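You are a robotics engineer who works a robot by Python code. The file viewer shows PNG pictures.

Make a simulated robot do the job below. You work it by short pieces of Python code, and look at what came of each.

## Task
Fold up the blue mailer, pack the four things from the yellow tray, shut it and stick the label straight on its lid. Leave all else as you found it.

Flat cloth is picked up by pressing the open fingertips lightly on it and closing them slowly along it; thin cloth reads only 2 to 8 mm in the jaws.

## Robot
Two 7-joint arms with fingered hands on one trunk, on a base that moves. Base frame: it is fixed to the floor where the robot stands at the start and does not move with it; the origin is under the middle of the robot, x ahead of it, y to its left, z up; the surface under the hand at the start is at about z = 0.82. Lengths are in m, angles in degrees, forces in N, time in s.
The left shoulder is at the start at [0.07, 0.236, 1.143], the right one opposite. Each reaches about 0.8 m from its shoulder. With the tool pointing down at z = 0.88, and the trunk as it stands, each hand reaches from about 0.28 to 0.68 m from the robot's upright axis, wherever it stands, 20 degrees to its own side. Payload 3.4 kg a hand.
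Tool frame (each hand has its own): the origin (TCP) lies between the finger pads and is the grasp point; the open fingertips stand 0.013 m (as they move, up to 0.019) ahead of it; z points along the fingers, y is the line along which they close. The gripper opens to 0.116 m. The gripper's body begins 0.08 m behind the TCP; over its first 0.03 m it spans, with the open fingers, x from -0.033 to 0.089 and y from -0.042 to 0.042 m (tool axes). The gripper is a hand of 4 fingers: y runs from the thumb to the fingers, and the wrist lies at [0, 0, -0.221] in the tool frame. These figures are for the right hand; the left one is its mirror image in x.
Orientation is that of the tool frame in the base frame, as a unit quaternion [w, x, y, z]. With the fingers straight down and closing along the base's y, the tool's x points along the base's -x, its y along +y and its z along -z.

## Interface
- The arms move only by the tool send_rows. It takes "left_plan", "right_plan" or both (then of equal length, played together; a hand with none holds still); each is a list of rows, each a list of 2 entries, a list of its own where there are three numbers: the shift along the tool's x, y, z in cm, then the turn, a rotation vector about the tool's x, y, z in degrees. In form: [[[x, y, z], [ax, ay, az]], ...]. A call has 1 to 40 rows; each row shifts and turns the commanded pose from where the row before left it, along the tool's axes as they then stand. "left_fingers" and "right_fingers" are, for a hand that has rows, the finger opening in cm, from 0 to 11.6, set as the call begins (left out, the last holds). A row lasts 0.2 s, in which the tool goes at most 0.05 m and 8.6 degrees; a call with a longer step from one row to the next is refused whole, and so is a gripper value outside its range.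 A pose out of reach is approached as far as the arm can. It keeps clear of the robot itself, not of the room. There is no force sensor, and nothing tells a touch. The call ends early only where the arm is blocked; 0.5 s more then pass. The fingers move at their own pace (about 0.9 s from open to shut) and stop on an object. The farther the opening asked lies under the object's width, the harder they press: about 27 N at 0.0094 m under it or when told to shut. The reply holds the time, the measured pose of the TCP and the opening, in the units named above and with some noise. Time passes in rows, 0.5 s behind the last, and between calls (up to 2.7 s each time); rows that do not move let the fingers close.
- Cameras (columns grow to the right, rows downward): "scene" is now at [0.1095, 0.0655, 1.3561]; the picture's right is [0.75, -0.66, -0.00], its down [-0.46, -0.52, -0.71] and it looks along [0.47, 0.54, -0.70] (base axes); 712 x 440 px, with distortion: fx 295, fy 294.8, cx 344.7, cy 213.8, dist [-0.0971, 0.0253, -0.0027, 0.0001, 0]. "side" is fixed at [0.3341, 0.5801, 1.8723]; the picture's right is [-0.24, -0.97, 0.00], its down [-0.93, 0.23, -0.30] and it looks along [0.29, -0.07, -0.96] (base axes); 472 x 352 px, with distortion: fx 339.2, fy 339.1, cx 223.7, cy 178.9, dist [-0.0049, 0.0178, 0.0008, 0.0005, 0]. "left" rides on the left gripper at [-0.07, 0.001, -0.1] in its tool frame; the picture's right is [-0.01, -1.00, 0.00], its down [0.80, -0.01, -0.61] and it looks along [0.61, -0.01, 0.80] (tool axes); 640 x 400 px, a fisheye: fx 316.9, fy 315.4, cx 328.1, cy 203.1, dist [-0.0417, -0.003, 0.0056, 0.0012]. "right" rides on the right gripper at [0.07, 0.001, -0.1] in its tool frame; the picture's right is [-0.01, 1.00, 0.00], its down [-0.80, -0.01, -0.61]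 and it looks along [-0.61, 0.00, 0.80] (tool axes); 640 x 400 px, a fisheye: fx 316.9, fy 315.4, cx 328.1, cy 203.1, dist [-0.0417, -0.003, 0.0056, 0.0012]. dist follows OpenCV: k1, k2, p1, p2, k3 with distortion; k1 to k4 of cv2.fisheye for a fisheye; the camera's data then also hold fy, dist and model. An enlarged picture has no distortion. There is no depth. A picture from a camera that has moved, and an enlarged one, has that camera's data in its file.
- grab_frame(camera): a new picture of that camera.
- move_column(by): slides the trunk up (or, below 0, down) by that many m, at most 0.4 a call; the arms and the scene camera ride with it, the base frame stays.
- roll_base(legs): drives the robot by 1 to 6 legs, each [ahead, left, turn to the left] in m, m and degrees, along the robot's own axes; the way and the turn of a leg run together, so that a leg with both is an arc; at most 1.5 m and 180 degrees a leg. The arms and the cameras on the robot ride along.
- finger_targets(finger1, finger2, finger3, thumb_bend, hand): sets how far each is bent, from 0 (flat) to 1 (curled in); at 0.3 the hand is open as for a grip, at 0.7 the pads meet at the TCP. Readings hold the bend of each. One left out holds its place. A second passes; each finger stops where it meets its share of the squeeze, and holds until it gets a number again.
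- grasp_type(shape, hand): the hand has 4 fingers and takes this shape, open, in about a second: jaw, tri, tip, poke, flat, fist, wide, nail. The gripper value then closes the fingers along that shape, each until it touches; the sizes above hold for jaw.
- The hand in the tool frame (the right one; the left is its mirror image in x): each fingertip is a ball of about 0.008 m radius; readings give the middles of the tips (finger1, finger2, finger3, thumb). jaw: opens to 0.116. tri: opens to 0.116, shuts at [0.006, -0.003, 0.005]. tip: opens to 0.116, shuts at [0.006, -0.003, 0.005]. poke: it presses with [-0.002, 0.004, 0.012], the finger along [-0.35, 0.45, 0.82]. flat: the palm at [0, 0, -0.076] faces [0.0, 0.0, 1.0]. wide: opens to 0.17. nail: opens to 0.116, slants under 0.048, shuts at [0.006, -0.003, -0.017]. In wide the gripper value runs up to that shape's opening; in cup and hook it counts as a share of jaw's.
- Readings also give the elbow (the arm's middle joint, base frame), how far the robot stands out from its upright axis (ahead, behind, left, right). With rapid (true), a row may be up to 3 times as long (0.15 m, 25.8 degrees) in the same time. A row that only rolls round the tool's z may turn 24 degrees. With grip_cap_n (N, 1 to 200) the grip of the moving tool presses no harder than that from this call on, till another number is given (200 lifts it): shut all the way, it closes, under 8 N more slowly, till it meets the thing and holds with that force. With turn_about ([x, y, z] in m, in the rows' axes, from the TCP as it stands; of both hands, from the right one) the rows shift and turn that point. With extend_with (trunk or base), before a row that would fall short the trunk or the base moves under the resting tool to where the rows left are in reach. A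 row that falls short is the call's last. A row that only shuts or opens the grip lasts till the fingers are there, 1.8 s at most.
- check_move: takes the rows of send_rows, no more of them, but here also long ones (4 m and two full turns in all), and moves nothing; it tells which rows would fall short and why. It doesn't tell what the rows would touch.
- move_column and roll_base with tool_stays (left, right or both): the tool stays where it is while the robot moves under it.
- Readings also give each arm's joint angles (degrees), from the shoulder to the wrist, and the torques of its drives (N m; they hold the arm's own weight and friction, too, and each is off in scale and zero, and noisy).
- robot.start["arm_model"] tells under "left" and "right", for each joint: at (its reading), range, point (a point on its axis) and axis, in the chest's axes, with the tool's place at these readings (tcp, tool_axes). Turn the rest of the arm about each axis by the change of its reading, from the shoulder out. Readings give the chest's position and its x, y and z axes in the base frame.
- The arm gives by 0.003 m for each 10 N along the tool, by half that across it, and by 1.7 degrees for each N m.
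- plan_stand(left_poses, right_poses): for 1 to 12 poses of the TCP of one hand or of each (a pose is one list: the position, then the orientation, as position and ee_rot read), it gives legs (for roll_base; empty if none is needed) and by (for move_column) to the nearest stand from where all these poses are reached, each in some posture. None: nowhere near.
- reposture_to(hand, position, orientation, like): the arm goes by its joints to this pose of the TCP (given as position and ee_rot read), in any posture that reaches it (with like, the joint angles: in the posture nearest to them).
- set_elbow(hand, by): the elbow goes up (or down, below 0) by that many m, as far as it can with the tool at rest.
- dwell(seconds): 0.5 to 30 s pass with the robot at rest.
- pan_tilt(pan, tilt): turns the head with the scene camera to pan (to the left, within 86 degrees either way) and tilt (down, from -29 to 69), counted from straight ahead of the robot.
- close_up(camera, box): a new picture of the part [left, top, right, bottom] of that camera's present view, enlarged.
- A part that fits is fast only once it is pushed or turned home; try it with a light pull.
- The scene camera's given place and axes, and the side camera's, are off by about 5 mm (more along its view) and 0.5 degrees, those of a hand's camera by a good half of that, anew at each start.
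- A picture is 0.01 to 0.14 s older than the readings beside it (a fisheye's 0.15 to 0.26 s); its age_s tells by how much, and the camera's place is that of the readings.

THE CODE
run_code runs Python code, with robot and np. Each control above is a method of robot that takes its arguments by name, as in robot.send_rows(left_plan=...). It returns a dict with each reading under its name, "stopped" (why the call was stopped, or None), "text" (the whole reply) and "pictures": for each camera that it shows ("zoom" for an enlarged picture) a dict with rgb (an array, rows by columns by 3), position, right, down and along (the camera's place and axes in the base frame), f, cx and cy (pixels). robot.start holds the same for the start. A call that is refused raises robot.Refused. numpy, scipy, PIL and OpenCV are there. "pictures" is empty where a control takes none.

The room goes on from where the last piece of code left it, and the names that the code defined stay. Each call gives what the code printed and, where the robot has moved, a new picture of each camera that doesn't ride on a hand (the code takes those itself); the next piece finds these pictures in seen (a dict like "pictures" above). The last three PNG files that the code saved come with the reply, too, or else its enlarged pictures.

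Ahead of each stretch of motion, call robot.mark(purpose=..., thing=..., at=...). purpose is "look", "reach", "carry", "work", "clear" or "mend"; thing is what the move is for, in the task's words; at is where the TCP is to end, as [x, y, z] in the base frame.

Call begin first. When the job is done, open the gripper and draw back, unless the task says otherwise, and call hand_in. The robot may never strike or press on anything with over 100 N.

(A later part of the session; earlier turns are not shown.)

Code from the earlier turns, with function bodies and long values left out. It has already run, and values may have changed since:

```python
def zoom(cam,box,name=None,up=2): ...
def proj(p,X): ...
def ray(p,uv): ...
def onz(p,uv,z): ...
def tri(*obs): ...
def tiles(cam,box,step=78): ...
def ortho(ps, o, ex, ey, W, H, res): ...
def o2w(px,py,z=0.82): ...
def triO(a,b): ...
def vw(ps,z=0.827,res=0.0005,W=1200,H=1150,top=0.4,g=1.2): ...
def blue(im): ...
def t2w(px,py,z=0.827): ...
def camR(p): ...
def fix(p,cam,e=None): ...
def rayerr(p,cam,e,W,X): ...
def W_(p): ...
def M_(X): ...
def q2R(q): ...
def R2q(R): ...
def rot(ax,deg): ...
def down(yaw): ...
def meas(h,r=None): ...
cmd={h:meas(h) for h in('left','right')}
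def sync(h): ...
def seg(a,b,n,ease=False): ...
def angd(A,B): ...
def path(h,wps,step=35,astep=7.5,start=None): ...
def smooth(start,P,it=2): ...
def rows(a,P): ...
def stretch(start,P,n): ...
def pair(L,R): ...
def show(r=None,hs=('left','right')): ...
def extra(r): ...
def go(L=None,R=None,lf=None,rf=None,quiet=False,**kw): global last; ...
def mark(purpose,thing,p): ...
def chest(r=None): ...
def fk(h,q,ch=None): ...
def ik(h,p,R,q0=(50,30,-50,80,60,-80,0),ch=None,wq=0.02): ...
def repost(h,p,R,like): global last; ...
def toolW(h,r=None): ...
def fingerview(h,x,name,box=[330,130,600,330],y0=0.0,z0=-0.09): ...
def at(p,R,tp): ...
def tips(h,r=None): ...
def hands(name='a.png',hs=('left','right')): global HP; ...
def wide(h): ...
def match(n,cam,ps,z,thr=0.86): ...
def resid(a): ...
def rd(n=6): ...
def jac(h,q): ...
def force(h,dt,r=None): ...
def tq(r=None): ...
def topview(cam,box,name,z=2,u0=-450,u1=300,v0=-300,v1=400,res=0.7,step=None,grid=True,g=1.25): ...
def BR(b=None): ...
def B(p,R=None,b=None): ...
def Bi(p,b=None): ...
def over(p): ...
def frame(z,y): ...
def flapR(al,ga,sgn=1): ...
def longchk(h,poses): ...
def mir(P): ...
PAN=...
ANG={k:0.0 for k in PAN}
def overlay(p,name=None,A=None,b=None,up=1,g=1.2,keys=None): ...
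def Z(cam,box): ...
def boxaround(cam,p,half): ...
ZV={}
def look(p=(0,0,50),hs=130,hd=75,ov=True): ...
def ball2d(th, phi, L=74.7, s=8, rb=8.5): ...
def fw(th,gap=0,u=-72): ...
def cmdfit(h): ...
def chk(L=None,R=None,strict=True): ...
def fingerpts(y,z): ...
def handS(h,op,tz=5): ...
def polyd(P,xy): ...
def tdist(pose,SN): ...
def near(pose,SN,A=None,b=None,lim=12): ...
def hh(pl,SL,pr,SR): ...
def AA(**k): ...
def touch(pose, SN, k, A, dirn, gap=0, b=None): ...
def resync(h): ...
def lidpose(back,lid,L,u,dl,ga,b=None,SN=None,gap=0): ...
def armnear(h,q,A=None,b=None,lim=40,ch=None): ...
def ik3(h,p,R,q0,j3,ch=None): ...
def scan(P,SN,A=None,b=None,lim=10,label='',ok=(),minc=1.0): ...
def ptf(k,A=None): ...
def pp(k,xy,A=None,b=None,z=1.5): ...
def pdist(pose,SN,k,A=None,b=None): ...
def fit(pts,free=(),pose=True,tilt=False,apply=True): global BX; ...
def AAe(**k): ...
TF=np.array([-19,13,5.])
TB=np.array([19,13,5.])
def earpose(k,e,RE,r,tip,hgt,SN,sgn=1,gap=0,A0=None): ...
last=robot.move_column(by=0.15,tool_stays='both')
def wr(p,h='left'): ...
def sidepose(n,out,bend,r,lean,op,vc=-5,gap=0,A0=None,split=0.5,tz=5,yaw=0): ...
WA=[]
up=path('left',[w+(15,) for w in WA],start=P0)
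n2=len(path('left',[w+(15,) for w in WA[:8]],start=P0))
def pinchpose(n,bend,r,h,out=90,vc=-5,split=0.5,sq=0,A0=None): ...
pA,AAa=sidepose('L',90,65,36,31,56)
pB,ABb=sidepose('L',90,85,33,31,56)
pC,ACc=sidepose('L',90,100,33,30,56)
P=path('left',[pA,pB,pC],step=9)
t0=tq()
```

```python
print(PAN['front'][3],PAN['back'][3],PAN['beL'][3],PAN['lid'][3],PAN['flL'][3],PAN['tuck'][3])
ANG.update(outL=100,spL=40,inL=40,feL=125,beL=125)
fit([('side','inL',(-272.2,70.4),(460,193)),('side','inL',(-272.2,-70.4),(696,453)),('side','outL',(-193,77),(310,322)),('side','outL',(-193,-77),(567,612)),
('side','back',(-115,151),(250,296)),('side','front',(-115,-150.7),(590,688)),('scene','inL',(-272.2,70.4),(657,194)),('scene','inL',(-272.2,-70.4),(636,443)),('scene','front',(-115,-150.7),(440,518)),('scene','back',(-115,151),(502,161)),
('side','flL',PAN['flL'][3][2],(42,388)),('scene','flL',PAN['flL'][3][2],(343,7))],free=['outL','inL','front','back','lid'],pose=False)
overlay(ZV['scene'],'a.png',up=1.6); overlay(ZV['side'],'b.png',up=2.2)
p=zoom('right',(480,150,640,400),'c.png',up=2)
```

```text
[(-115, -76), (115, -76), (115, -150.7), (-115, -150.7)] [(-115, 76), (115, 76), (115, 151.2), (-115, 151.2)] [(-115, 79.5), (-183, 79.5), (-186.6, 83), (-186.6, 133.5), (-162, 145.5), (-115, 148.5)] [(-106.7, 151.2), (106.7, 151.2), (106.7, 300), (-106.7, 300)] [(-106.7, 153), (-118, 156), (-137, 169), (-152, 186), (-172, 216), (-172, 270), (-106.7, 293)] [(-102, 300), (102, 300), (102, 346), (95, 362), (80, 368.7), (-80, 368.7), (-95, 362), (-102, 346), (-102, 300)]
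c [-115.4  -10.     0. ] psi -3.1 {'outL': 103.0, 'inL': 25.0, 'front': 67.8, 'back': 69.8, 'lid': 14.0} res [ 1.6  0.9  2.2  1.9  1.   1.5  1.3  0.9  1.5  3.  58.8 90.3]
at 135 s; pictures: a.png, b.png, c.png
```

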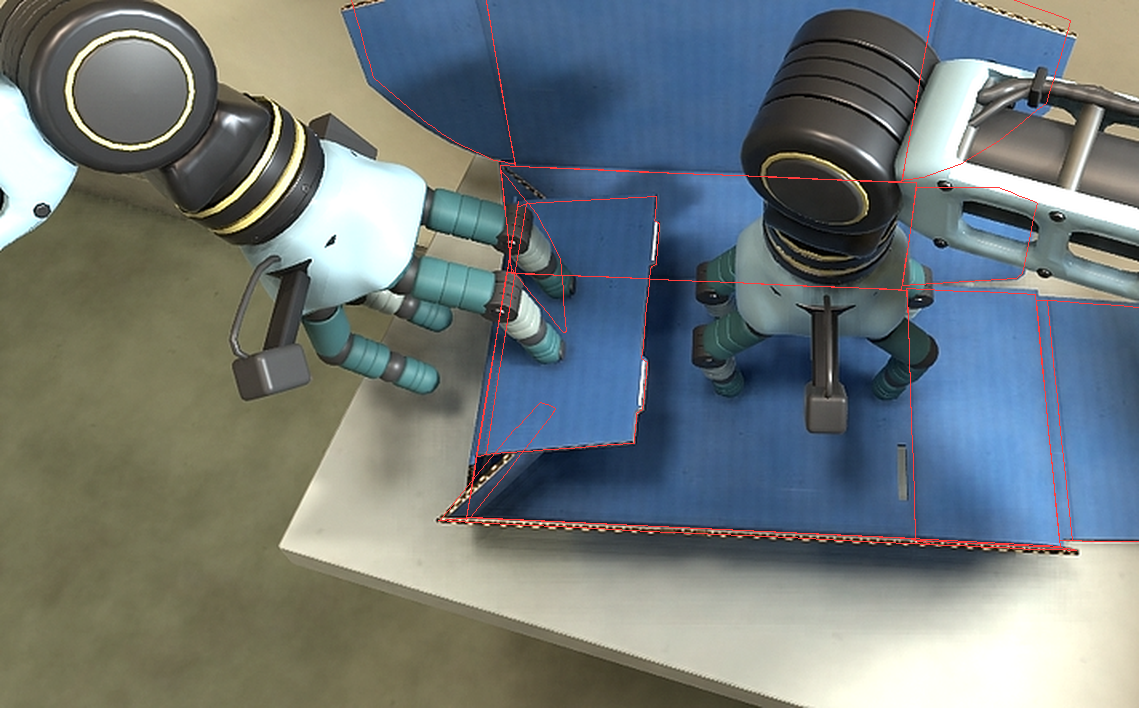

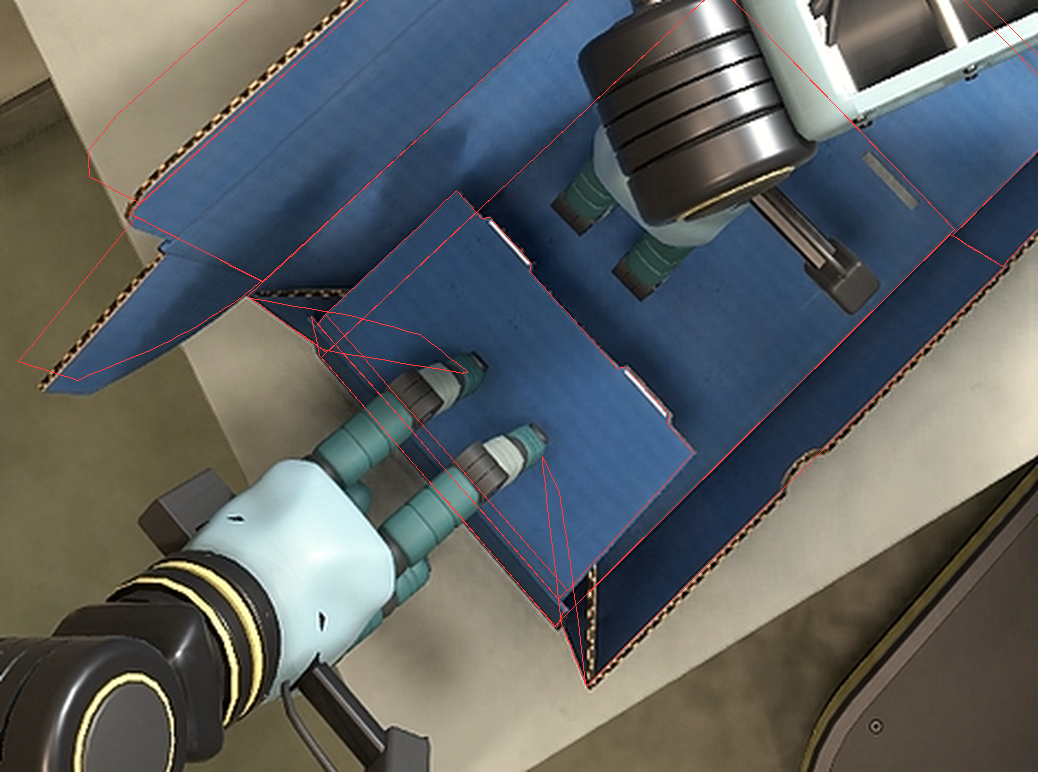

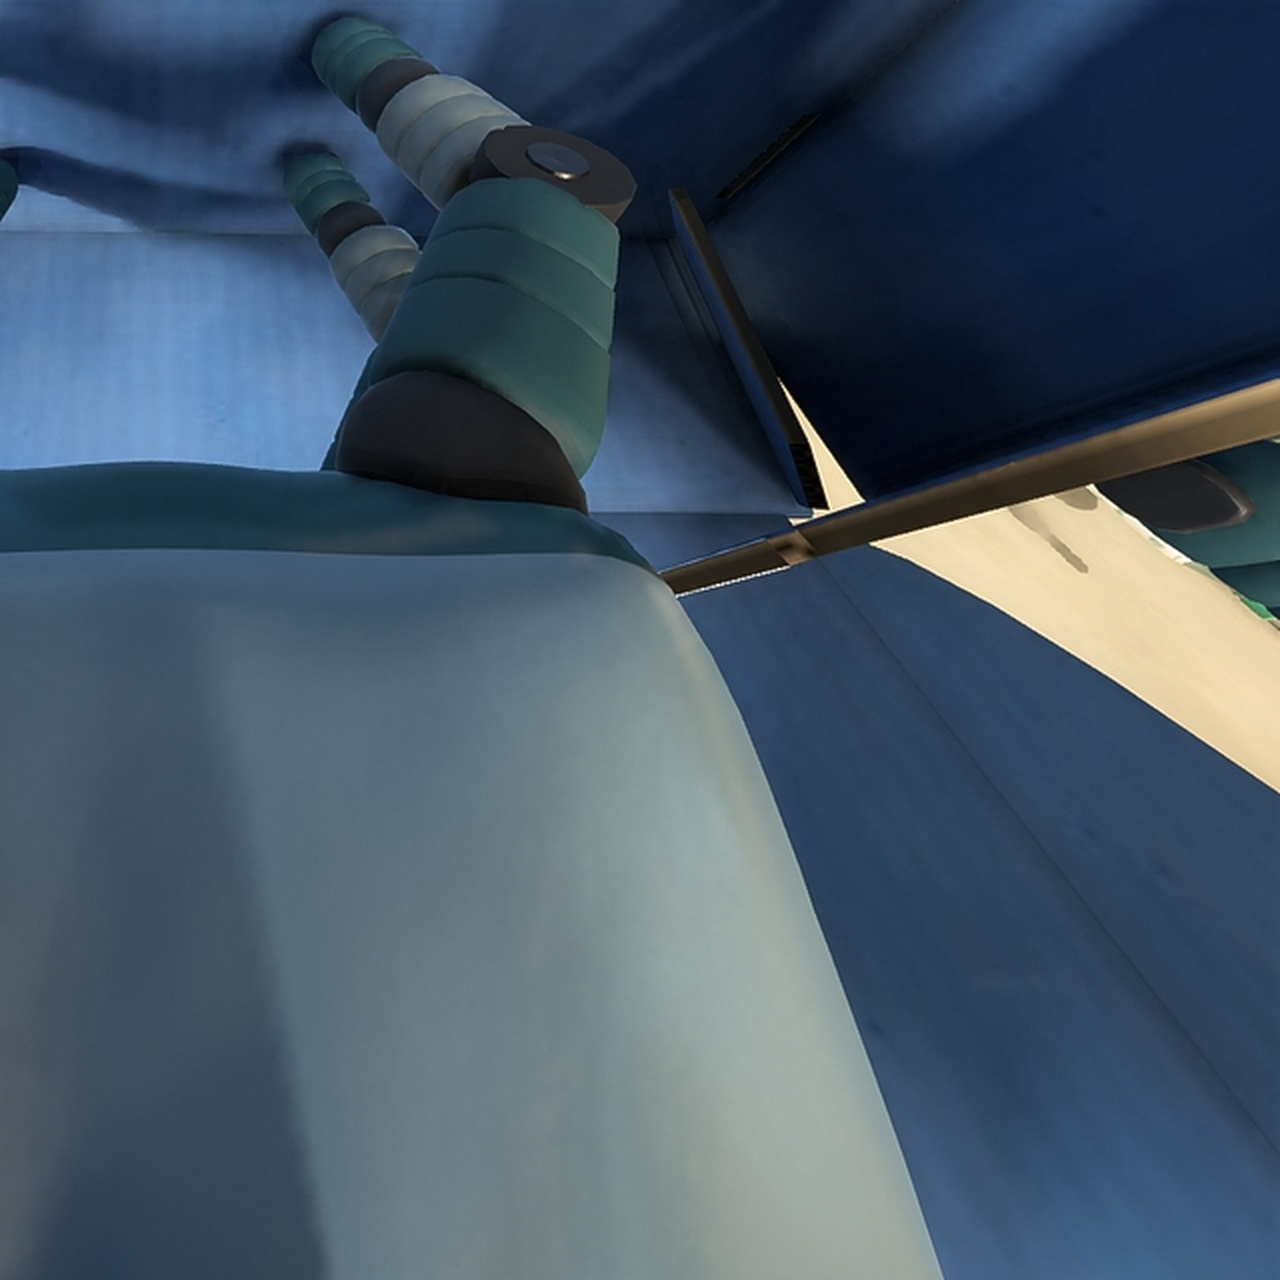

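```python
fit([('side','flL',(-172,270),(42,388)),('scene','flL',(-172,270),(343,7)),('side','flL',(-106.7,293),(160,250)),('scene','flR',(172,270),(1076,36)),('scene','feR',(186.6,-133),(1078,552)),('scene','beR',(186.6,83),(1022,277))],free=['lid','flL','flR','feR','beR'],pose=False)
ANG.update(feL=128,beL=130)
print(TF,TB)
SRc=handS('right',10)
RE=BR()@rot('v',52)@down(180)
tF=np.array([19,13,5.]); tB=np.array([-19,13,5.])
def earkeys(k,A0,hgt=36,last=140):
    t1,t2=(tB,tF) if k[0]=='f' else (tF,tB)
    out=[]
    for e,r,t in((-8,55,t1),(15,56,t1),(35,57,t1),(55,57,t1),(75,58,t1),(90,34,t2),(105,47,t2),(120,53,t2),(last,57,t2)):
        out.append(earpose(k,e,RE,r,t,hgt,SRc,A0=A0))
    return out
KF=earkeys('feR',AA(front=72)); KB=earkeys('beR',AA(back=76,feR=68))
for K in(KF,KB):
    for p,A in K: print(np.round(Bi(p[0]),1),near(p,SRc,A,lim=12))
    print()
```

```text
c [-115.4  -10.     0. ] psi -3.1 {'lid': 20.1, 'flL': 0.8, 'flR': -0.4, 'feR': -0.6, 'beR': -7.3} res [1.1 1.9 1.2 1.1 0.5 0.9]
[-19.  13.   5.] [19. 13.  5.]
[ 178.5 -132.5   28.8] {'feR': (0.0, 'f2.11'), 'table': (6.9, 'f3.6')}
[ 185.4 -107.4   28.8] {'feR': (0.0, 'f2.10'), 'outR': (8.9, 'f3.15'), 'spR': (11.7, 'f3.14'), 'inR': (11.7, 'f3.14'), 'table': (6.9, 'f3.6')}
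[180.5 -84.   28.8] {'feR': (0.0, 'f2.9'), 'outR': (4.5, 'f3.15'), 'spR': (4.5, 'f3.13'), 'inR': (3.9, 'f3.6'), 'table': (6.9, 'f3.6')}
[165.8 -65.3  28.8] {'feR': (0.0, 'f2.16'), 'outR': (4.5, 'f3.11'), 'spR': (4.5, 'f3.10'), 'inR': (3.9, 'f3.6'), 'table': (6.9, 'f3.6')}
[150.  -54.4  28.8] {'feR': (0.0, 'f2.16'), 'outR': (4.4, 'f3.8'), 'spR': (4.0, 'f3.6'), 'inR': (3.9, 'f3.6'), 'table': (6.9, 'f3.6')}
[136.5 -35.3  28.8] {'feR': (0.0, 'f2.16'), 'outR': (3.9, 'f3.6'), 'spR': (5.0, 'f3.6'), 'inR': (8.3, 'f3.6'), 'table': (6.9, 'f3.6')}
[125.  -21.9  28.8] {'base': (8.7, 'f3.16'), 'feR': (0.0, 'f1.16'), 'outR': (3.9, 'f3.6'), 'spR': (11.9, 'th.6'), 'table': (6.9, 'f3.6')}
[110.6 -18.4  28.8] {'base': (4.5, 'f3.16'), 'feR': (0.0, 'f1.16'), 'outR': (3.9, 'f3.6'), 'table': (6.9, 'f3.6')}
[ 91.3 -23.7  28.8] {'base': (4.5, 'f3.12'), 'feR': (0.0, 'f1.16'), 'outR': (3.9, 'f3.6'), 'table': (6.9, 'f3.6')}

[178.9 128.4  28.8] {'beR': (0.0, 'f1.11'), 'table': (6.9, 'f3.6')}
[184.9 103.3  28.8] {'beR': (0.0, 'f1.10'), 'outR': (6.5, 'th.15'), 'spR': (8.8, 'th.14'), 'inR': (8.8, 'th.6'), 'table': (6.9, 'f3.6')}
[179.8  80.1  28.8] {'beR': (0.0, 'f1.9'), 'outR': (4.5, 'th.14'), 'spR': (4.5, 'th.13'), 'inR': (3.9, 'th.6'), 'table': (6.9, 'f3.6')}
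[166.4  62.6  28.8] {'beR': (0.0, 'f1.16'), 'outR': (4.5, 'th.12'), 'spR': (4.5, 'th.10'), 'inR': (3.9, 'th.6'), 'table': (6.9, 'f3.6')}
[150.4  51.2  28.8] {'beR': (0.0, 'f1.16'), 'outR': (4.4, 'f3.8'), 'spR': (4.1, 'th.6'), 'inR': (3.9, 'f3.6'), 'table': (6.9, 'f3.6')}
[136.5  32.4  28.8] {'beR': (0.0, 'f1.16'), 'outR': (3.9, 'f3.6'), 'spR': (5.0, 'f3.6'), 'inR': (8.3, 'f3.6'), 'table': (6.9, 'f3.6')}
[124.6  18.7  28.8] {'base': (8.4, 'f3.16'), 'beR': (0.0, 'f2.16'), 'outR': (3.9, 'f3.6'), 'table': (6.9, 'f3.6')}
[109.9  15.5  28.8] {'base': (4.5, 'f3.16'), 'feR': (10.7, 'th.10'), 'beR': (0.0, 'f2.16'), 'outR': (3.9, 'f3.6'), 'table': (6.9, 'f3.6')}
[90.6 21.4 28.8] {'base': (4.5, 'f3.11'), 'feR': (11.7, 'th.4'), 'beR': (0.0, 'f2.16'), 'outR': (3.9, 'f3.6'), 'table': (6.9, 'f3.6')}
at 135 s; pictures: none, as the robot has not moved
```

```python
KF=earkeys('feR',AA(front=72),hgt=40); KB=earkeys('beR',AA(back=76,feR=68),hgt=40)
r0=cmd['right']
Rm=BR()@rot('v',20)@down(180)
app=path('right',[(r0[0]+[0,0,18],r0[1],18),(B((150,-5,45)),Rm),(B((218,-60,42)),BR()@rot('v',42)@down(180)),(B((216,-135,36)),RE),(KF[0][0][0]+BR()@[2,-10,0],RE)],step=30)
app=smooth(r0,app,1) if False else app
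scan(app[1:],SRc,AA(),label='approach')
fF=path('right',[k[0] for k in KF],step=16,start=app[-1])
tr=path('right',[(B((135,-20,34)),RE),(B((190,10,35)),RE),(B((214,70,35)),RE),(B((214,135,35)),RE),(KB[0][0][0]+BR()@[2,10,0],RE)],step=32,start=fF[-1])
scan(tr[3:],SRc,AA(feR=66,front=74),label='transfer')
fB=path('right',[k[0] for k in KB],step=16,start=tr[-1])
scan(fB,SRc,AA(feR=66,front=74,back=78),label='back ear',ok=('beR',))
print(len(app),len(fF),len(tr),len(fB))
Lp=[(cmd['left'][0]+[0,0,-4],cmd['left'][1])]
chk(Lp,app+fF)
print(hh(cmd['left'],handS('left',60),fF[-1],SRc) if True else '')
```

```text
approach {'feR': (9.8, 'f2.16', 8)}
transfer {'beR': (4.0, 'f1.14', 7)}
back ear {'beR': (-8.6, 'f1.12', 1), 'outR': (7.9, 'f3.6', 10), 'spR': (7.9, 'f3.6', 9), 'inR': (7.9, 'th.6', 4), 'feR': (4.5, 'th.10', 13), 'base': (8.5, 'f3.16', 13)}
13 16 12 16
29 rows: every row is in reach
(148, 'f1.16', 'f2.15')
at 135 s; pictures: scene, side
```

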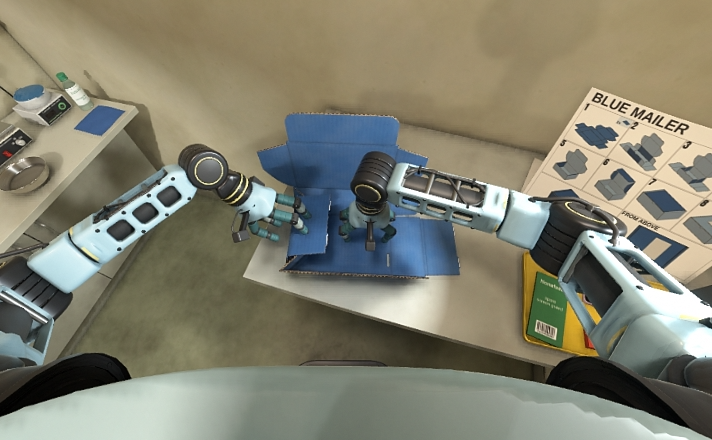

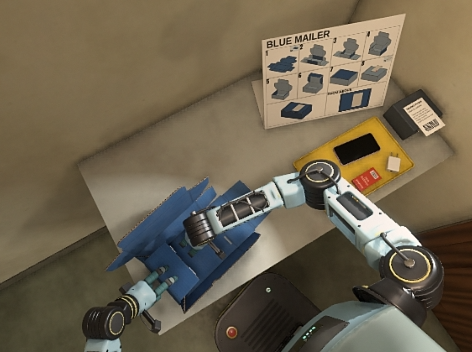

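```python
sc=fix(robot.grab_frame(camera='scene')['pictures']['scene'],'scene'); sd=fix(robot.grab_frame(camera='side')['pictures']['side'],'side')
```

```text
at 135 s; pictures: none, as the robot has not moved
```

```python
X,e=tri((sc,(594,88)),(sd,(262,41))); print('card top-left',M_(X),e)
print('card bottom-left',M_(onz(sd,(266,128),0.8175)),'foot',M_(onz(sd,(252,80),0.8175)))
X,e=tri((sc,(712,130)),(sd,(330,28))); 
print('card bottom right',M_(onz(sd,(384,108),0.8175)))
q=last['right_joint angles']
for p in (app[8],app[-1],fF[5],fF[-1],tr[7],tr[9],tr[-1],fB[3],fB[-1]):
    q,e,el=ik3('right',p[0],p[1],q,q[2]); print(np.round(p[0]),'wrist',np.round(p[0]-221*p[1][:,2]),'elbow',el,q,e)
```

```text
card top-left [433.985 221.869 267.28 ] [0.001762822250168313, 0.0017628222501683151]
card bottom-left [359.6736 103.2659  -0.    ] foot [467.6584 262.0258  -0.    ]
card bottom right [ 694.4242 -145.3327   -0.    ]
[  97. -107.   40.] wrist [ 254. -115.  195.] elbow [ 390. -323.  372.] [ 40.5  80.4 -81.8 112.6 122.2 -38.3 -89.5] 0.0
[  57. -162.   33.] wrist [ 231. -171.  169.] elbow [ 391. -336.  369.] [  30.3   81.7  -81.8  119.   130.2  -29.1 -101.5] 0.0
[ 53. -95.  33.] wrist [ 227. -104.  169.] elbow [ 378. -303.  345.] [ 39.   72.9 -81.8 108.4 128.7 -36.  -95. ] 0.0
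[-26. -40.  33.] wrist [148. -49. 169.] elbow [ 337. -247.  304.] [ 44.8  56.3 -81.8 100.6 115.7 -35.4 -77.2] 0.0
[103.  70.  35.] wrist [277.  60. 171.] elbow [ 314. -207.  314.] [  54.9   49.   -81.8   61.8  137.4  -61.2 -103. ] 0.0
[106. 113.  35.] wrist [279. 104. 171.] elbow [ 267. -169.  307.] [  58.7   36.7  -81.8   40.3  138.4  -69.7 -107.5] 0.0
[ 73. 118.  33.] wrist [247. 109. 169.] elbow [ 257. -164.  304.] [  58.6   34.4  -81.8   42.3  137.1  -66.3 -104.6] 0.0
[71. 72. 33.] wrist [245.  63. 169.] elbow [ 306. -201.  309.] [ 54.7  46.8 -81.8  64.3 135.3 -57.7 -99.6] 0.0
[-24.   7.  33.] wrist [150.  -2. 169.] elbow [ 317. -221.  300.] [ 49.1  50.  -81.8  89.3 121.  -40.6 -81.4] 0.0
at 135 s; pictures: none, as the robot has not moved
```

```python
mark('reach','front right ear of the mailer',KF[0][0][0])
go(Lp+Lp,[app[0],app[0]][:1]+[ (app[0][0]*0.7+app[1][0]*0.3,app[0][1]) ],quiet=True)
go(None,app[1:],rf=10,quiet=True)
mark('work','front right ear of the mailer',fF[-1][0])
go(None,fF[:6])
look((0,0,50),hs=170,hd=95)
```

```text
>> left joints allow a turn about the tool's z of: [120.0, -250.0]
  >> right joints allow a turn about the tool's z of: [230.0, -160.0]
  >> right joints allow a turn about the tool's z of: [280.0, -70.0]
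  >> right joints allow a turn about the tool's z of: [290.0, -80.0]
left at [-224.9   -8.8   76.8] err [ 3.3  0.1 10.2] ang 1.4 open 55.7 q [34.4, 48.3, -50.6, 104.8, 80.7, -71.4, -53.3] tq [1.84, 7.07, -0.64, -2.65, -2.9, -1.87, -0.09]
right at [ 54.3 -95.6  34.2] err [ 1.  -0.5  1.4] ang 0.5 open 10.7 q [25.2, 71.8, -65.8, 108.6, 122.9, -39.2, -91.5] tq [5.15, 5.9, 4.26, 2.03, 0.67, 0.11, 0.06]
at 142 s; pictures: scene, side, a.png, b.png
```

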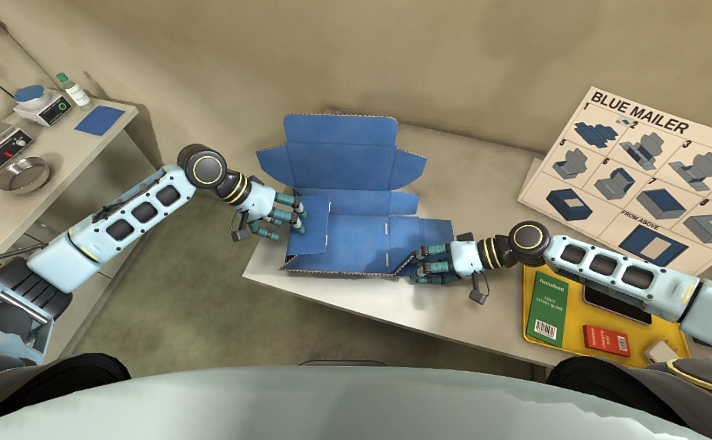

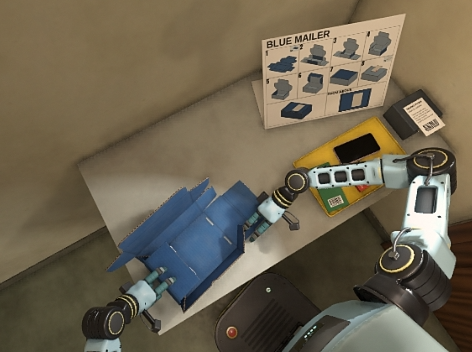

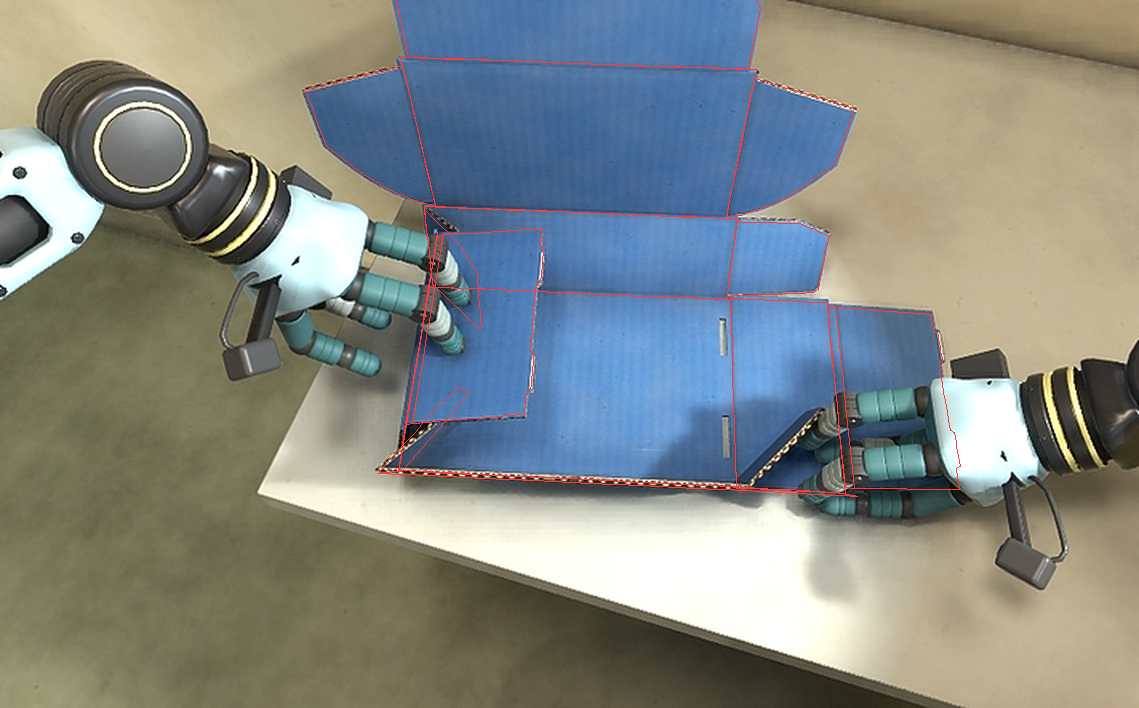

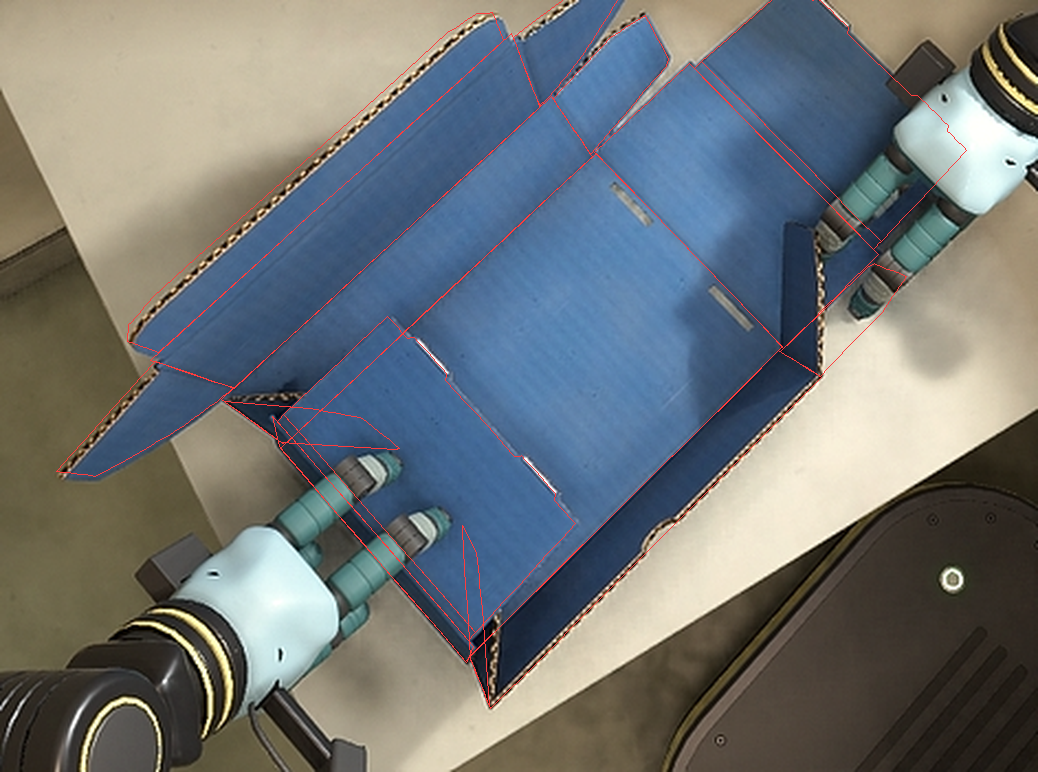

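```python
KF=earkeys('feR',AA(front=69),hgt=40,last=145); KB=earkeys('beR',AA(back=71,feR=70),hgt=40,last=145)
fF2=path('right',[k[0] for k in KF[3:]],step=18)
tr=path('right',[(B((135,-22,34)),RE),(B((190,10,35)),RE),(B((215,70,35)),RE),(B((215,140,35)),RE),(KB[0][0][0]+BR()@[2,8,0],RE)],step=36,start=fF2[-1])
scan(tr[3:],SRc,AA(feR=70),label='transfer')
fB=path('right',[k[0] for k in KB],step=18,start=tr[-1])
scan(fB,SRc,AA(feR=70),label='back ear',ok=('beR',))
go(None,fF2,quiet=True)
mark('reach','back right ear of the mailer',KB[0][0][0])
go(None,tr,quiet=True)
mark('work','back right ear of the mailer',fB[-1][0])
go(None,fB)
look((0,0,50),hs=170,hd=95,ov=False)
```

```text
transfer {'beR': (7.5, 'f1.12', 5)}
back ear {'beR': (-8.6, 'f2.12', 4), 'outR': (7.9, 'f3.6', 10), 'spR': (7.9, 'f3.6', 9), 'inR': (7.9, 'th.6', 4), 'base': (8.5, 'f3.16', 12)}
  >> right joints allow a turn about the tool's z of: [280.0, -100.0]
  >> right joints allow a turn about the tool's z of: [280.0, -70.0]
  >> right joints allow a turn about the tool's z of: [270.0, -90.0]
left at [-224.9   -7.3   76. ] err [3.2 1.7 9.4] ang 1.5 open 55.7 q [34.4, 48.2, -50.7, 104.7, 80.6, -71.4, -53.4] tq [2.02, 6.3, -0.47, -1.98, -2.6, -1.66, -0.12]
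right at [-28.7  14.7  34.8] err [-2.2  0.7  2. ] ang 0.3 open 10.9 q [40.6, 47.0, -69.0, 87.8, 112.2, -46.3, -77.9] tq [9.52, 2.56, 4.94, 2.13, 0.69, 0.35, 0.06]
at 150 s; pictures: scene, side, a.png, b.png
```

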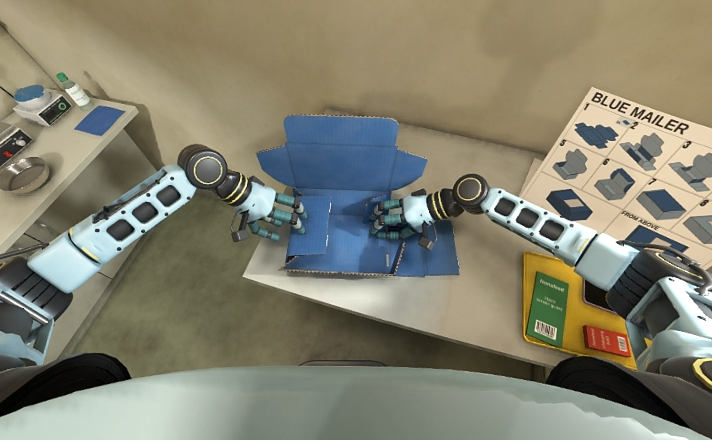

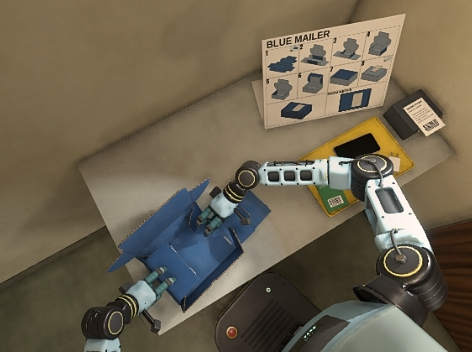

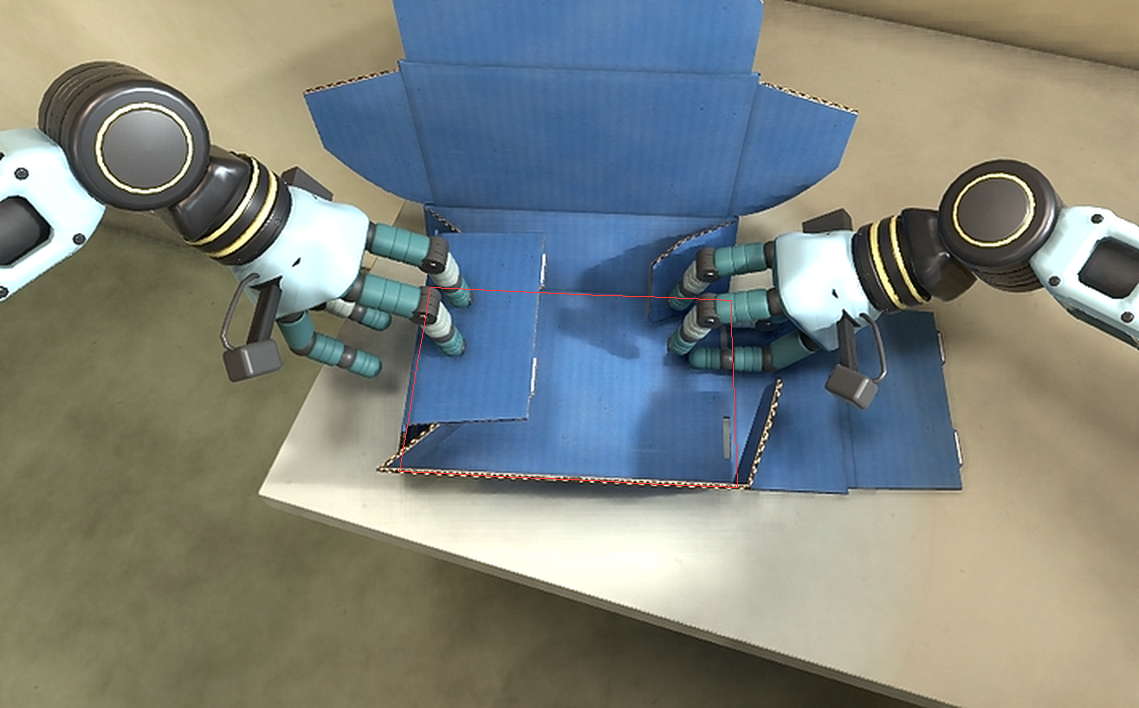

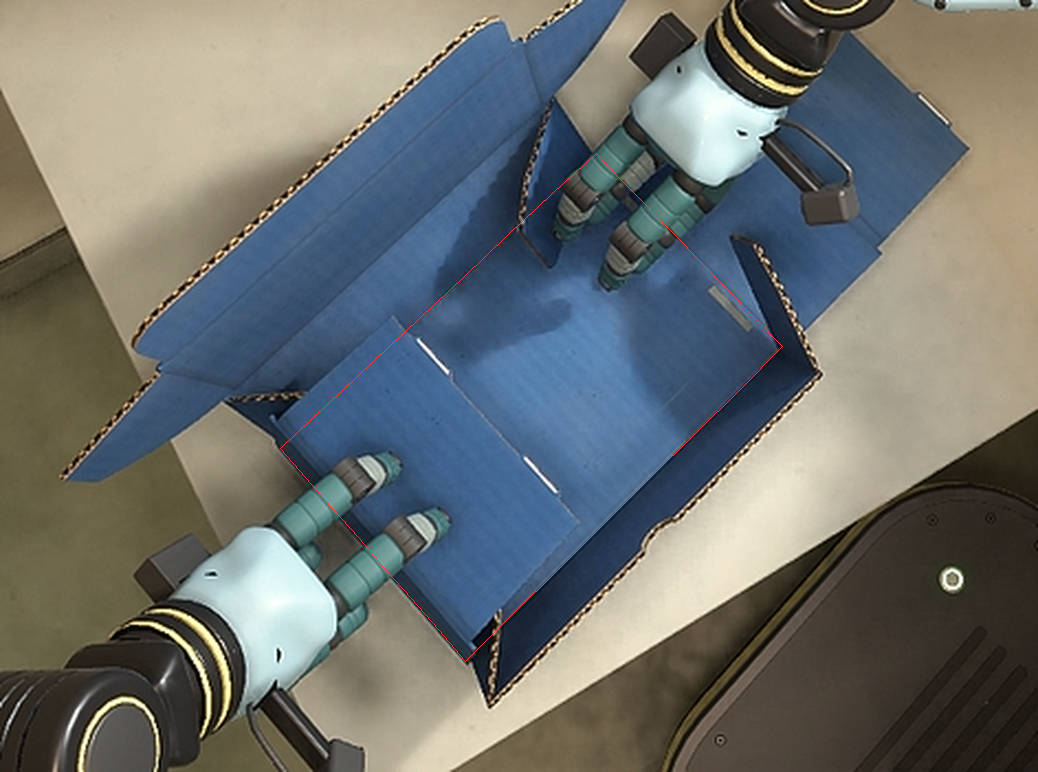

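```python
ANG.update(feR=74,beR=74,front=68,back=70)
phi=55
def RV(phi,yaw=0): return BR()@rot('w',yaw)@frame([-np.cos(np.radians(phi)),0,-np.sin(np.radians(phi))],[0,1,0])
SW=handS('right',170,-14)
fin=at(B((108,0,32)),RV(phi),[19,0,-14]); print(np.round(Bi(fin[0]),1),near(fin,SW,AA(front=88,back=88,feR=85,beR=85),lim=25))
pre=at(B((160,-6,44)),RV(phi),[19,0,-14]); print(np.round(Bi(pre[0]),1),near(pre,SW,ANG,lim=25), near(pre,SRc,ANG,lim=25))
pre0=(pre[0]+BR()@[22,0,8],pre[1])
print(near(pre0,SW,ANG,lim=25), near(pre0,SRc,ANG,lim=25),near(pre0,handS('right',90,9),ANG,lim=25))
P=path('right',[(B((140,22,38)),RE),(B((178,10,44)),RE@rot('w',15)),pre0],step=28,astep=8)
scan(P[3:],SRc,ANG,label='back out')
chk(None,P+path('right',[fin],start=P[-1]))
q=last['right_joint angles']
for p in (P[6],P[-1],fin):
    q,e,el=ik3('right',p[0],p[1],q,q[2]); print(np.round(p[0]),'wrist',np.round(p[0]-221*p[1][:,2]),'elbow',el,q,e)
```

```text
[115.5  -0.    9.6] {'base': (20.1, 'f2.16'), 'front': (-4.0, 'th.11'), 'back': (-4.0, 'f1.11'), 'lid': (17.7, 'f1.8'), 'feR': (-4.6, 'th.11'), 'beR': (-4.6, 'f1.11'), 'flR': (11.6, 'f1.6'), 'outR': (9.0, 'f2.15'), 'table': (2.2, 'f2.16')}
[167.5  -6.   21.6] {'outR': (13.7, 'f2.16'), 'spR': (15.8, 'f2.16'), 'inR': (17.2, 'f2.16'), 'table': (14.2, 'f2.16')} {'feR': (6.0, 'th.16'), 'beR': (7.1, 'f1.16'), 'outR': (-4.4, 'f2.16'), 'spR': (4.4, 'f2.15'), 'inR': (9.5, 'f2.14'), 'table': (-1.4, 'f2.16')}
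{'inR': (22.8, 'f2.16'), 'table': (22.2, 'f2.16')} {'outR': (6.9, 'f2.16'), 'spR': (4.0, 'f2.16'), 'inR': (3.6, 'f2.16'), 'table': (6.6, 'f2.16')} {'outR': (2.9, 'f2.16'), 'spR': (0.4, 'f2.16'), 'inR': (0.4, 'f2.16'), 'table': (3.4, 'f2.16')}
back out {'outR': (6.4, 'f3.16', 7), 'spR': (3.9, 'f3.16', 9), 'inR': (3.6, 'f2.16', 10), 'table': (6.6, 'f2.16', 10)}
17 rows: every row is in reach
[ 66. -15.  40.] wrist [227. -33. 190.] elbow [ 361. -276.  317.] [ 38.5  63.4 -69.   97.1 115.5 -45.6 -44.3] 0.0
[ 73. -26.  30.] wrist [200. -33. 211.] elbow [ 359. -270.  319.] [ 40.5  62.7 -69.  101.9  96.4 -51.5  25.9] 0.0
[ -0. -16.  10.] wrist [127. -23. 191.] elbow [ 320. -241.  280.] [ 39.5  49.9 -69.   98.3  84.7 -51.5  36.3] 0.0
at 150 s; pictures: scene, side
```

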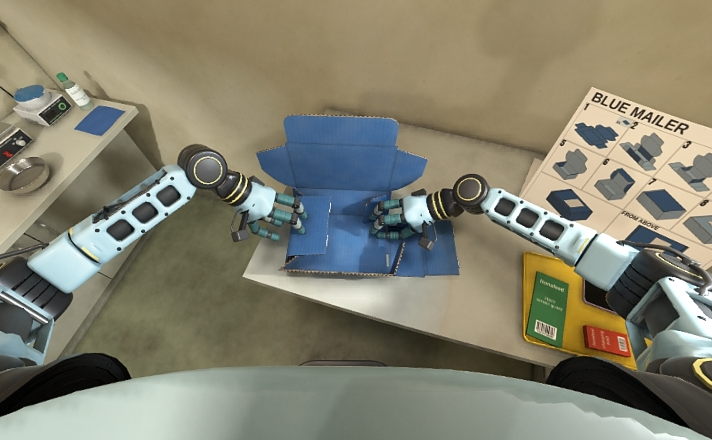

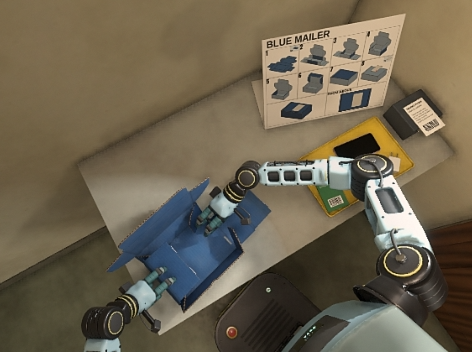

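```python
pre0=(pre[0]+BR()@[18,-2,20],pre[1])
P=path('right',[(B((140,22,40)),RE),(B((172,10,48)),RE@rot('w',15)),pre0],step=28,astep=8)
scan(P[3:],SRc,ANG,label='back out')
print(near(pre0,handS('right',90,9),ANG,lim=25))
mark('reach','front and back walls of the mailer',fin[0])
go(None,P,quiet=True)
r=robot.grasp_type(shape='wide',hand='right'); last=r; print(r['text'])
look((0,0,50),hs=170,hd=95)
```

```text
back out {}
{'outR': (12.6, 'f2.16'), 'spR': (12.4, 'f2.16'), 'inR': (12.7, 'f3.16'), 'table': (15.4, 'f2.16')}
  >> right joints allow a turn about the tool's z of: [140.0, -200.0]
time_s: 154.4
left_position: [0.3809, 0.749, 0.8933]
left_ee_rot: [0.261, 0.93, 0.247, 0.072]
left_opening: 0.0556
left_shape: jaw
left_bend: [0.51, 0.51, 0.51, 0.51]
left_fingertips: [[-0.0204, 0.0357, 0.0053], [0.0189, 0.0364, 0.0058], [0.0191, -0.0363, 0.0048], [-0.0188, -0.0361, 0.0051]]
left_joint angles: [34.3, 48.3, -50.7, 104.7, 80.5, -71.2, -53.4]
left_joint torques: [2.46, 5.68, -0.03, -1.94, -2.48, -1.49, -0.11]
left_elbow: [0.0181, 0.8834, 1.0921]
right_position: [0.5251, 0.4917, 0.8602]
right_ee_rot: [-0.264, 0.475, 0.826, 0.151]
right_opening: 0.1696
right_shape: wide
right_bend: [0.0, 0.0, 0.0, 0.0]
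right_fingertips: [[0.0194, 0.0911, -0.0124], [-0.0189, 0.0918, -0.0105], [-0.0189, -0.0922, -0.0126], [0.0168, -0.0922, -0.0112]]
right_joint angles: [48.8, 65.1, -77.9, 104.4, 99.8, -48.8, 26.7]
right_joint torques: [7.75, 3.8, 4.99, 1.02, 0.51, 0.29, 0.04]
right_elbow: [0.491, 0.117, 1.1595]
trunk travel left (down, up): [-0.75, 0.19]
robot x, y, heading: [0.0816, 0.4186, 32.8]
stands out: [0.517, 0.263, 0.501, 0.541]
chest position: [0.0822, 0.4172, 1.2436]
chest axes: [[0.8417, 0.54, 0.0001], [-0.54, 0.8417, 0.0008], [0.0004, -0.0008, 1.0]]
head pan, tilt: [0.1, 57.9]
at 154 s; pictures: scene, side, a.png, b.png
```

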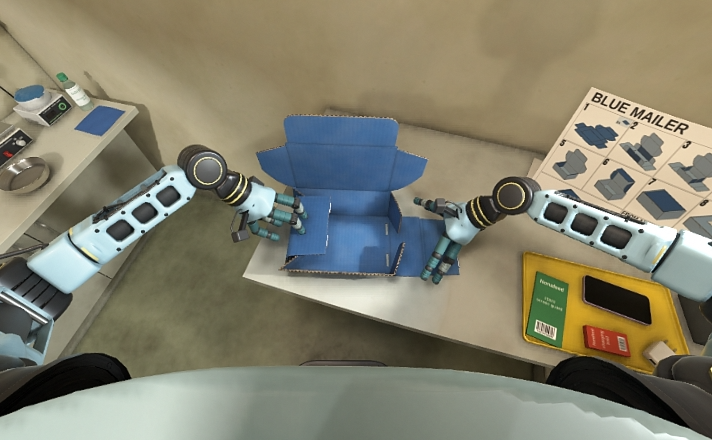

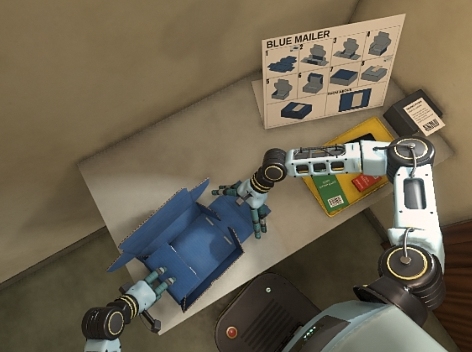

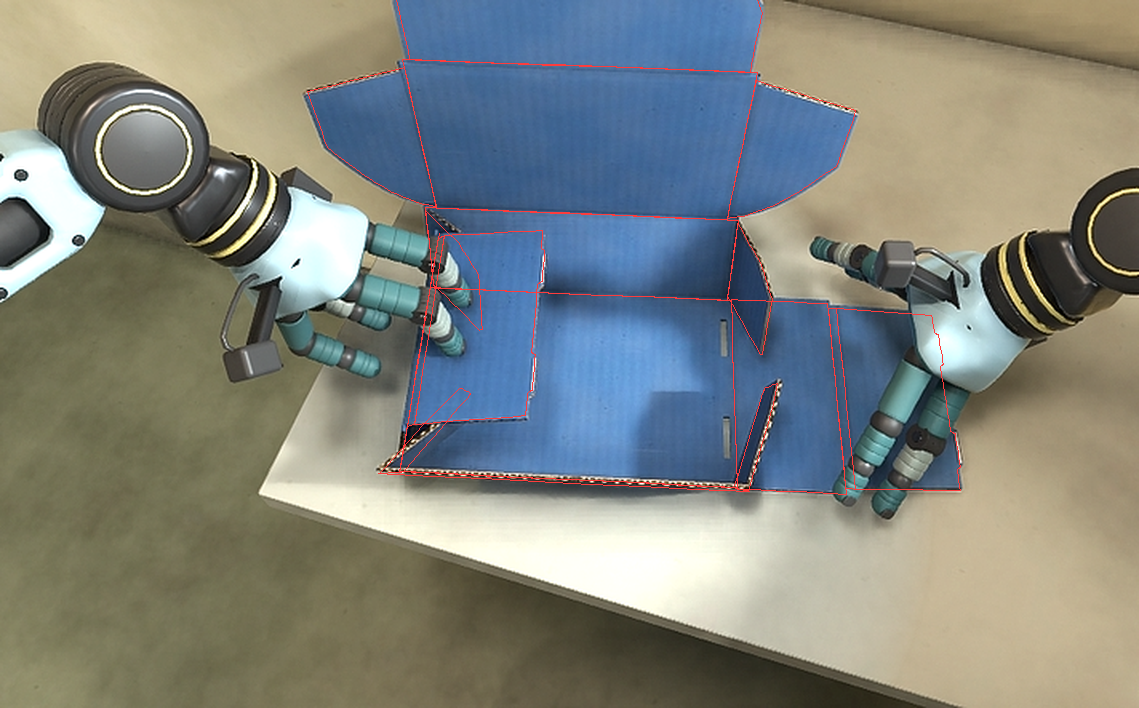

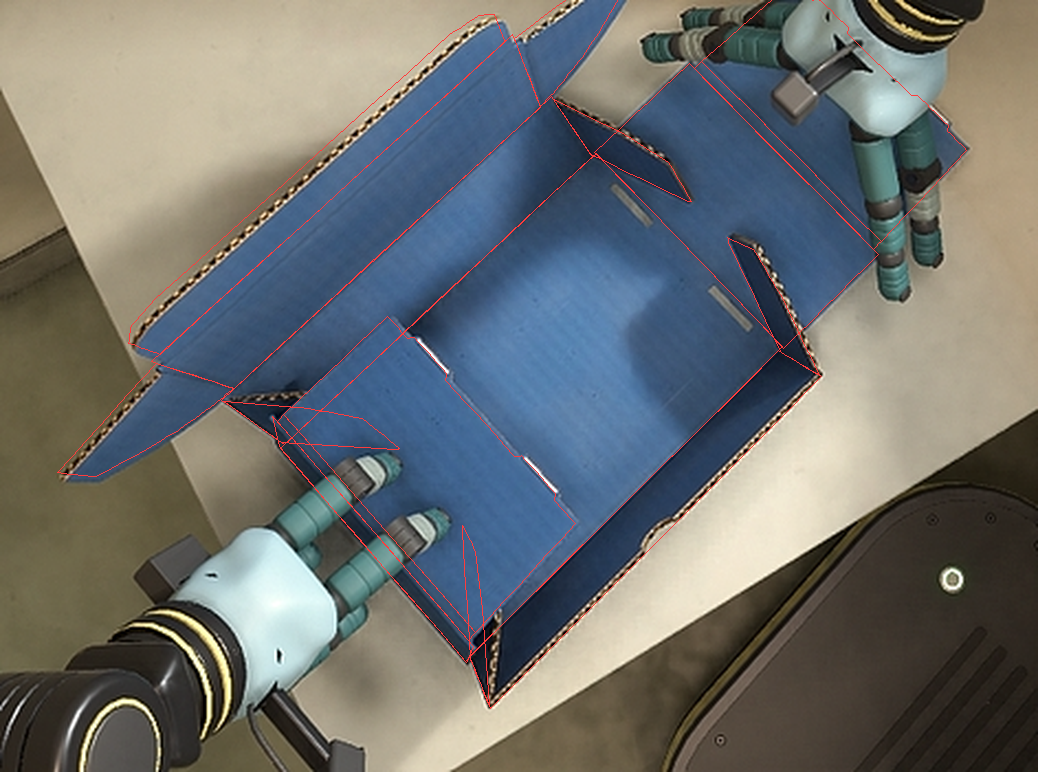

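```python
fit([('side','front',(115,-150.7),(821,375)),('side','front',(-115,-150.7),(491,706)),('side','back',(115,151.2),(555,99)),('side','back',(-115,151.2),(228,402)),('scene','front',(115,-150.7),(751,487)),('scene','front',(-115,-150.7),(378,469)),('scene','back',(115,151.2),(739,218)),('scene','back',(-115,151.2),(426,208)),
 ('side','inR',(272.2,-70.4),(969,148)),('scene','inR',(272.2,-70.4),(962,488)),('side','outR',(193,-77),(880,252)),('side','outR',(193,77),(692,63)),('scene','outR',(193,77),(829,301))],free=['front','back'])
def wideS(op):
    y=op/2+7; tz=-12+(170-op)*0.42
    S=[];N=[]
    for nm,x,sy in(('f1',19,1),('f2',-19,1),('f3',-19,-1),('th',19,-1)):
        pts=fingerpts(y,tz); pts=np.array(pts); d=np.array([np.interp(np.linspace(6,16,41),np.arange(17),pts[:,j]) for j in range(3)]).T
        for i,(yy,z,r) in enumerate(np.r_[pts[:6],d]): S.append((x,yy*sy,z,r)); N.append(nm+'.%d'%i)
    s0,n0=handS('right',100); k=[i for i,n in enumerate(n0) if '.' not in n]
    return np.r_[np.array(S),s0[k]],N+[n0[i] for i in k]
def corner(k,A):
    sv=-1 if k=='front' else 1
    a=Bi(pp(k,(116.0,sv*76,0.3),A)); b=Bi(pp(k,(116.0,sv*150.7,0.3),A)); return a,b
def bite(phi,A,op=170,dv=0,k='front',h=None,yaw=0):
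    SN=wideS(op); R=BR().T@RV(phi,yaw); S=SN[0]
    low=(S[:,:3]@R.T)[:,2]-S[:,3]; w=2.0-low.min() if h is None else h
    a,b=corner(k,A); e=(b-a)/np.linalg.norm(b-a)
    for u in np.arange(150,80,-0.25):
        X=np.array([u,dv,w])+S[:,:3]@R.T; t=np.clip((X-a)@e,0,74.7); D=X-(a+t[:,None]*e); d=np.linalg.norm(D,axis=1)-S[:,3]
        if d.min()<=0:
            i=d.argmin(); n=D[i]/np.linalg.norm(D[i]); return u,round(w,1),SN[1][i],'h %.0f'%t[i],'angle %.0f'%np.degrees(np.arctan2(n[0],np.hypot(n[1],n[2])*np.sign(n[1]*(-1 if k=='front' else 1))))
for phi in(25,35,45,55,62,70):
    print(phi,bite(phi,ANG),bite(phi,ANG,k='back'),'|',bite(phi,AA(front=77)),'|',bite(phi,AA(front=88),op=154))
```

```text
c [-114.5  -10.     0. ] psi -3.0 {'front': 69.4, 'back': 71.4} res [1.4 0.8 0.9 1.5 0.8 2.2 2.4 0.9 1.  1.1 0.6 1.5 1.7]
25 (np.float64(121.0), np.float64(22.1), 'th.46', 'h 46', 'angle 100') (np.float64(121.0), np.float64(22.1), 'f1.46', 'h 46', 'angle 88') | (np.float64(119.5), np.float64(22.1), 'th.46', 'h 45', 'angle 53') | (np.float64(125.0), np.float64(25.0), 'th.46', 'h 43', 'angle 47')
35 (np.float64(125.0), np.float64(18.7), 'th.46', 'h 43', 'angle 91') (np.float64(124.75), np.float64(18.7), 'f1.46', 'h 43', 'angle 80') | (np.float64(122.75), np.float64(18.7), 'th.46', 'h 42', 'angle 46') | (np.float64(128.25), np.float64(22.5), 'th.46', 'h 40', 'angle 46')
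45 (np.float64(128.75), np.float64(14.9), 'th.46', 'h 39', 'angle 80') (np.float64(128.25), np.float64(14.9), 'f1.46', 'h 39', 'angle 70') | (np.float64(125.75), np.float64(14.9), 'th.44', 'h 39', 'angle 52') | (np.float64(131.25), np.float64(19.7), 'th.46', 'h 36', 'angle 45')
55 (np.float64(132.0), np.float64(11.1), 'th.46', 'h 34', 'angle 67') (np.float64(131.25), np.float64(11.1), 'f1.46', 'h 34', 'angle 57') | (np.float64(129.25), np.float64(11.1), 'th.42', 'h 36', 'angle 57') | (np.float64(134.0), np.float64(16.6), 'th.46', 'h 31', 'angle 44')
62 (np.float64(133.75), np.float64(8.3), 'th.45', 'h 31', 'angle 63') (np.float64(133.25), np.float64(8.3), 'f1.44', 'h 31', 'angle 62') | (np.float64(131.75), np.float64(8.3), 'th.40', 'h 34', 'angle 64') | (np.float64(135.75), np.float64(14.3), 'th.45', 'h 28', 'angle 48')
70 (np.float64(136.0), np.float64(5.2), 'th.42', 'h 28', 'angle 72') (np.float64(135.75), np.float64(5.2), 'f1.41', 'h 29', 'angle 71') | (np.float64(134.75), np.float64(5.2), 'th.38', 'h 31', 'angle 69') | (np.float64(137.75), np.float64(11.5), 'th.42', 'h 26', 'angle 62')
at 154 s; pictures: none, as the robot has not moved
```

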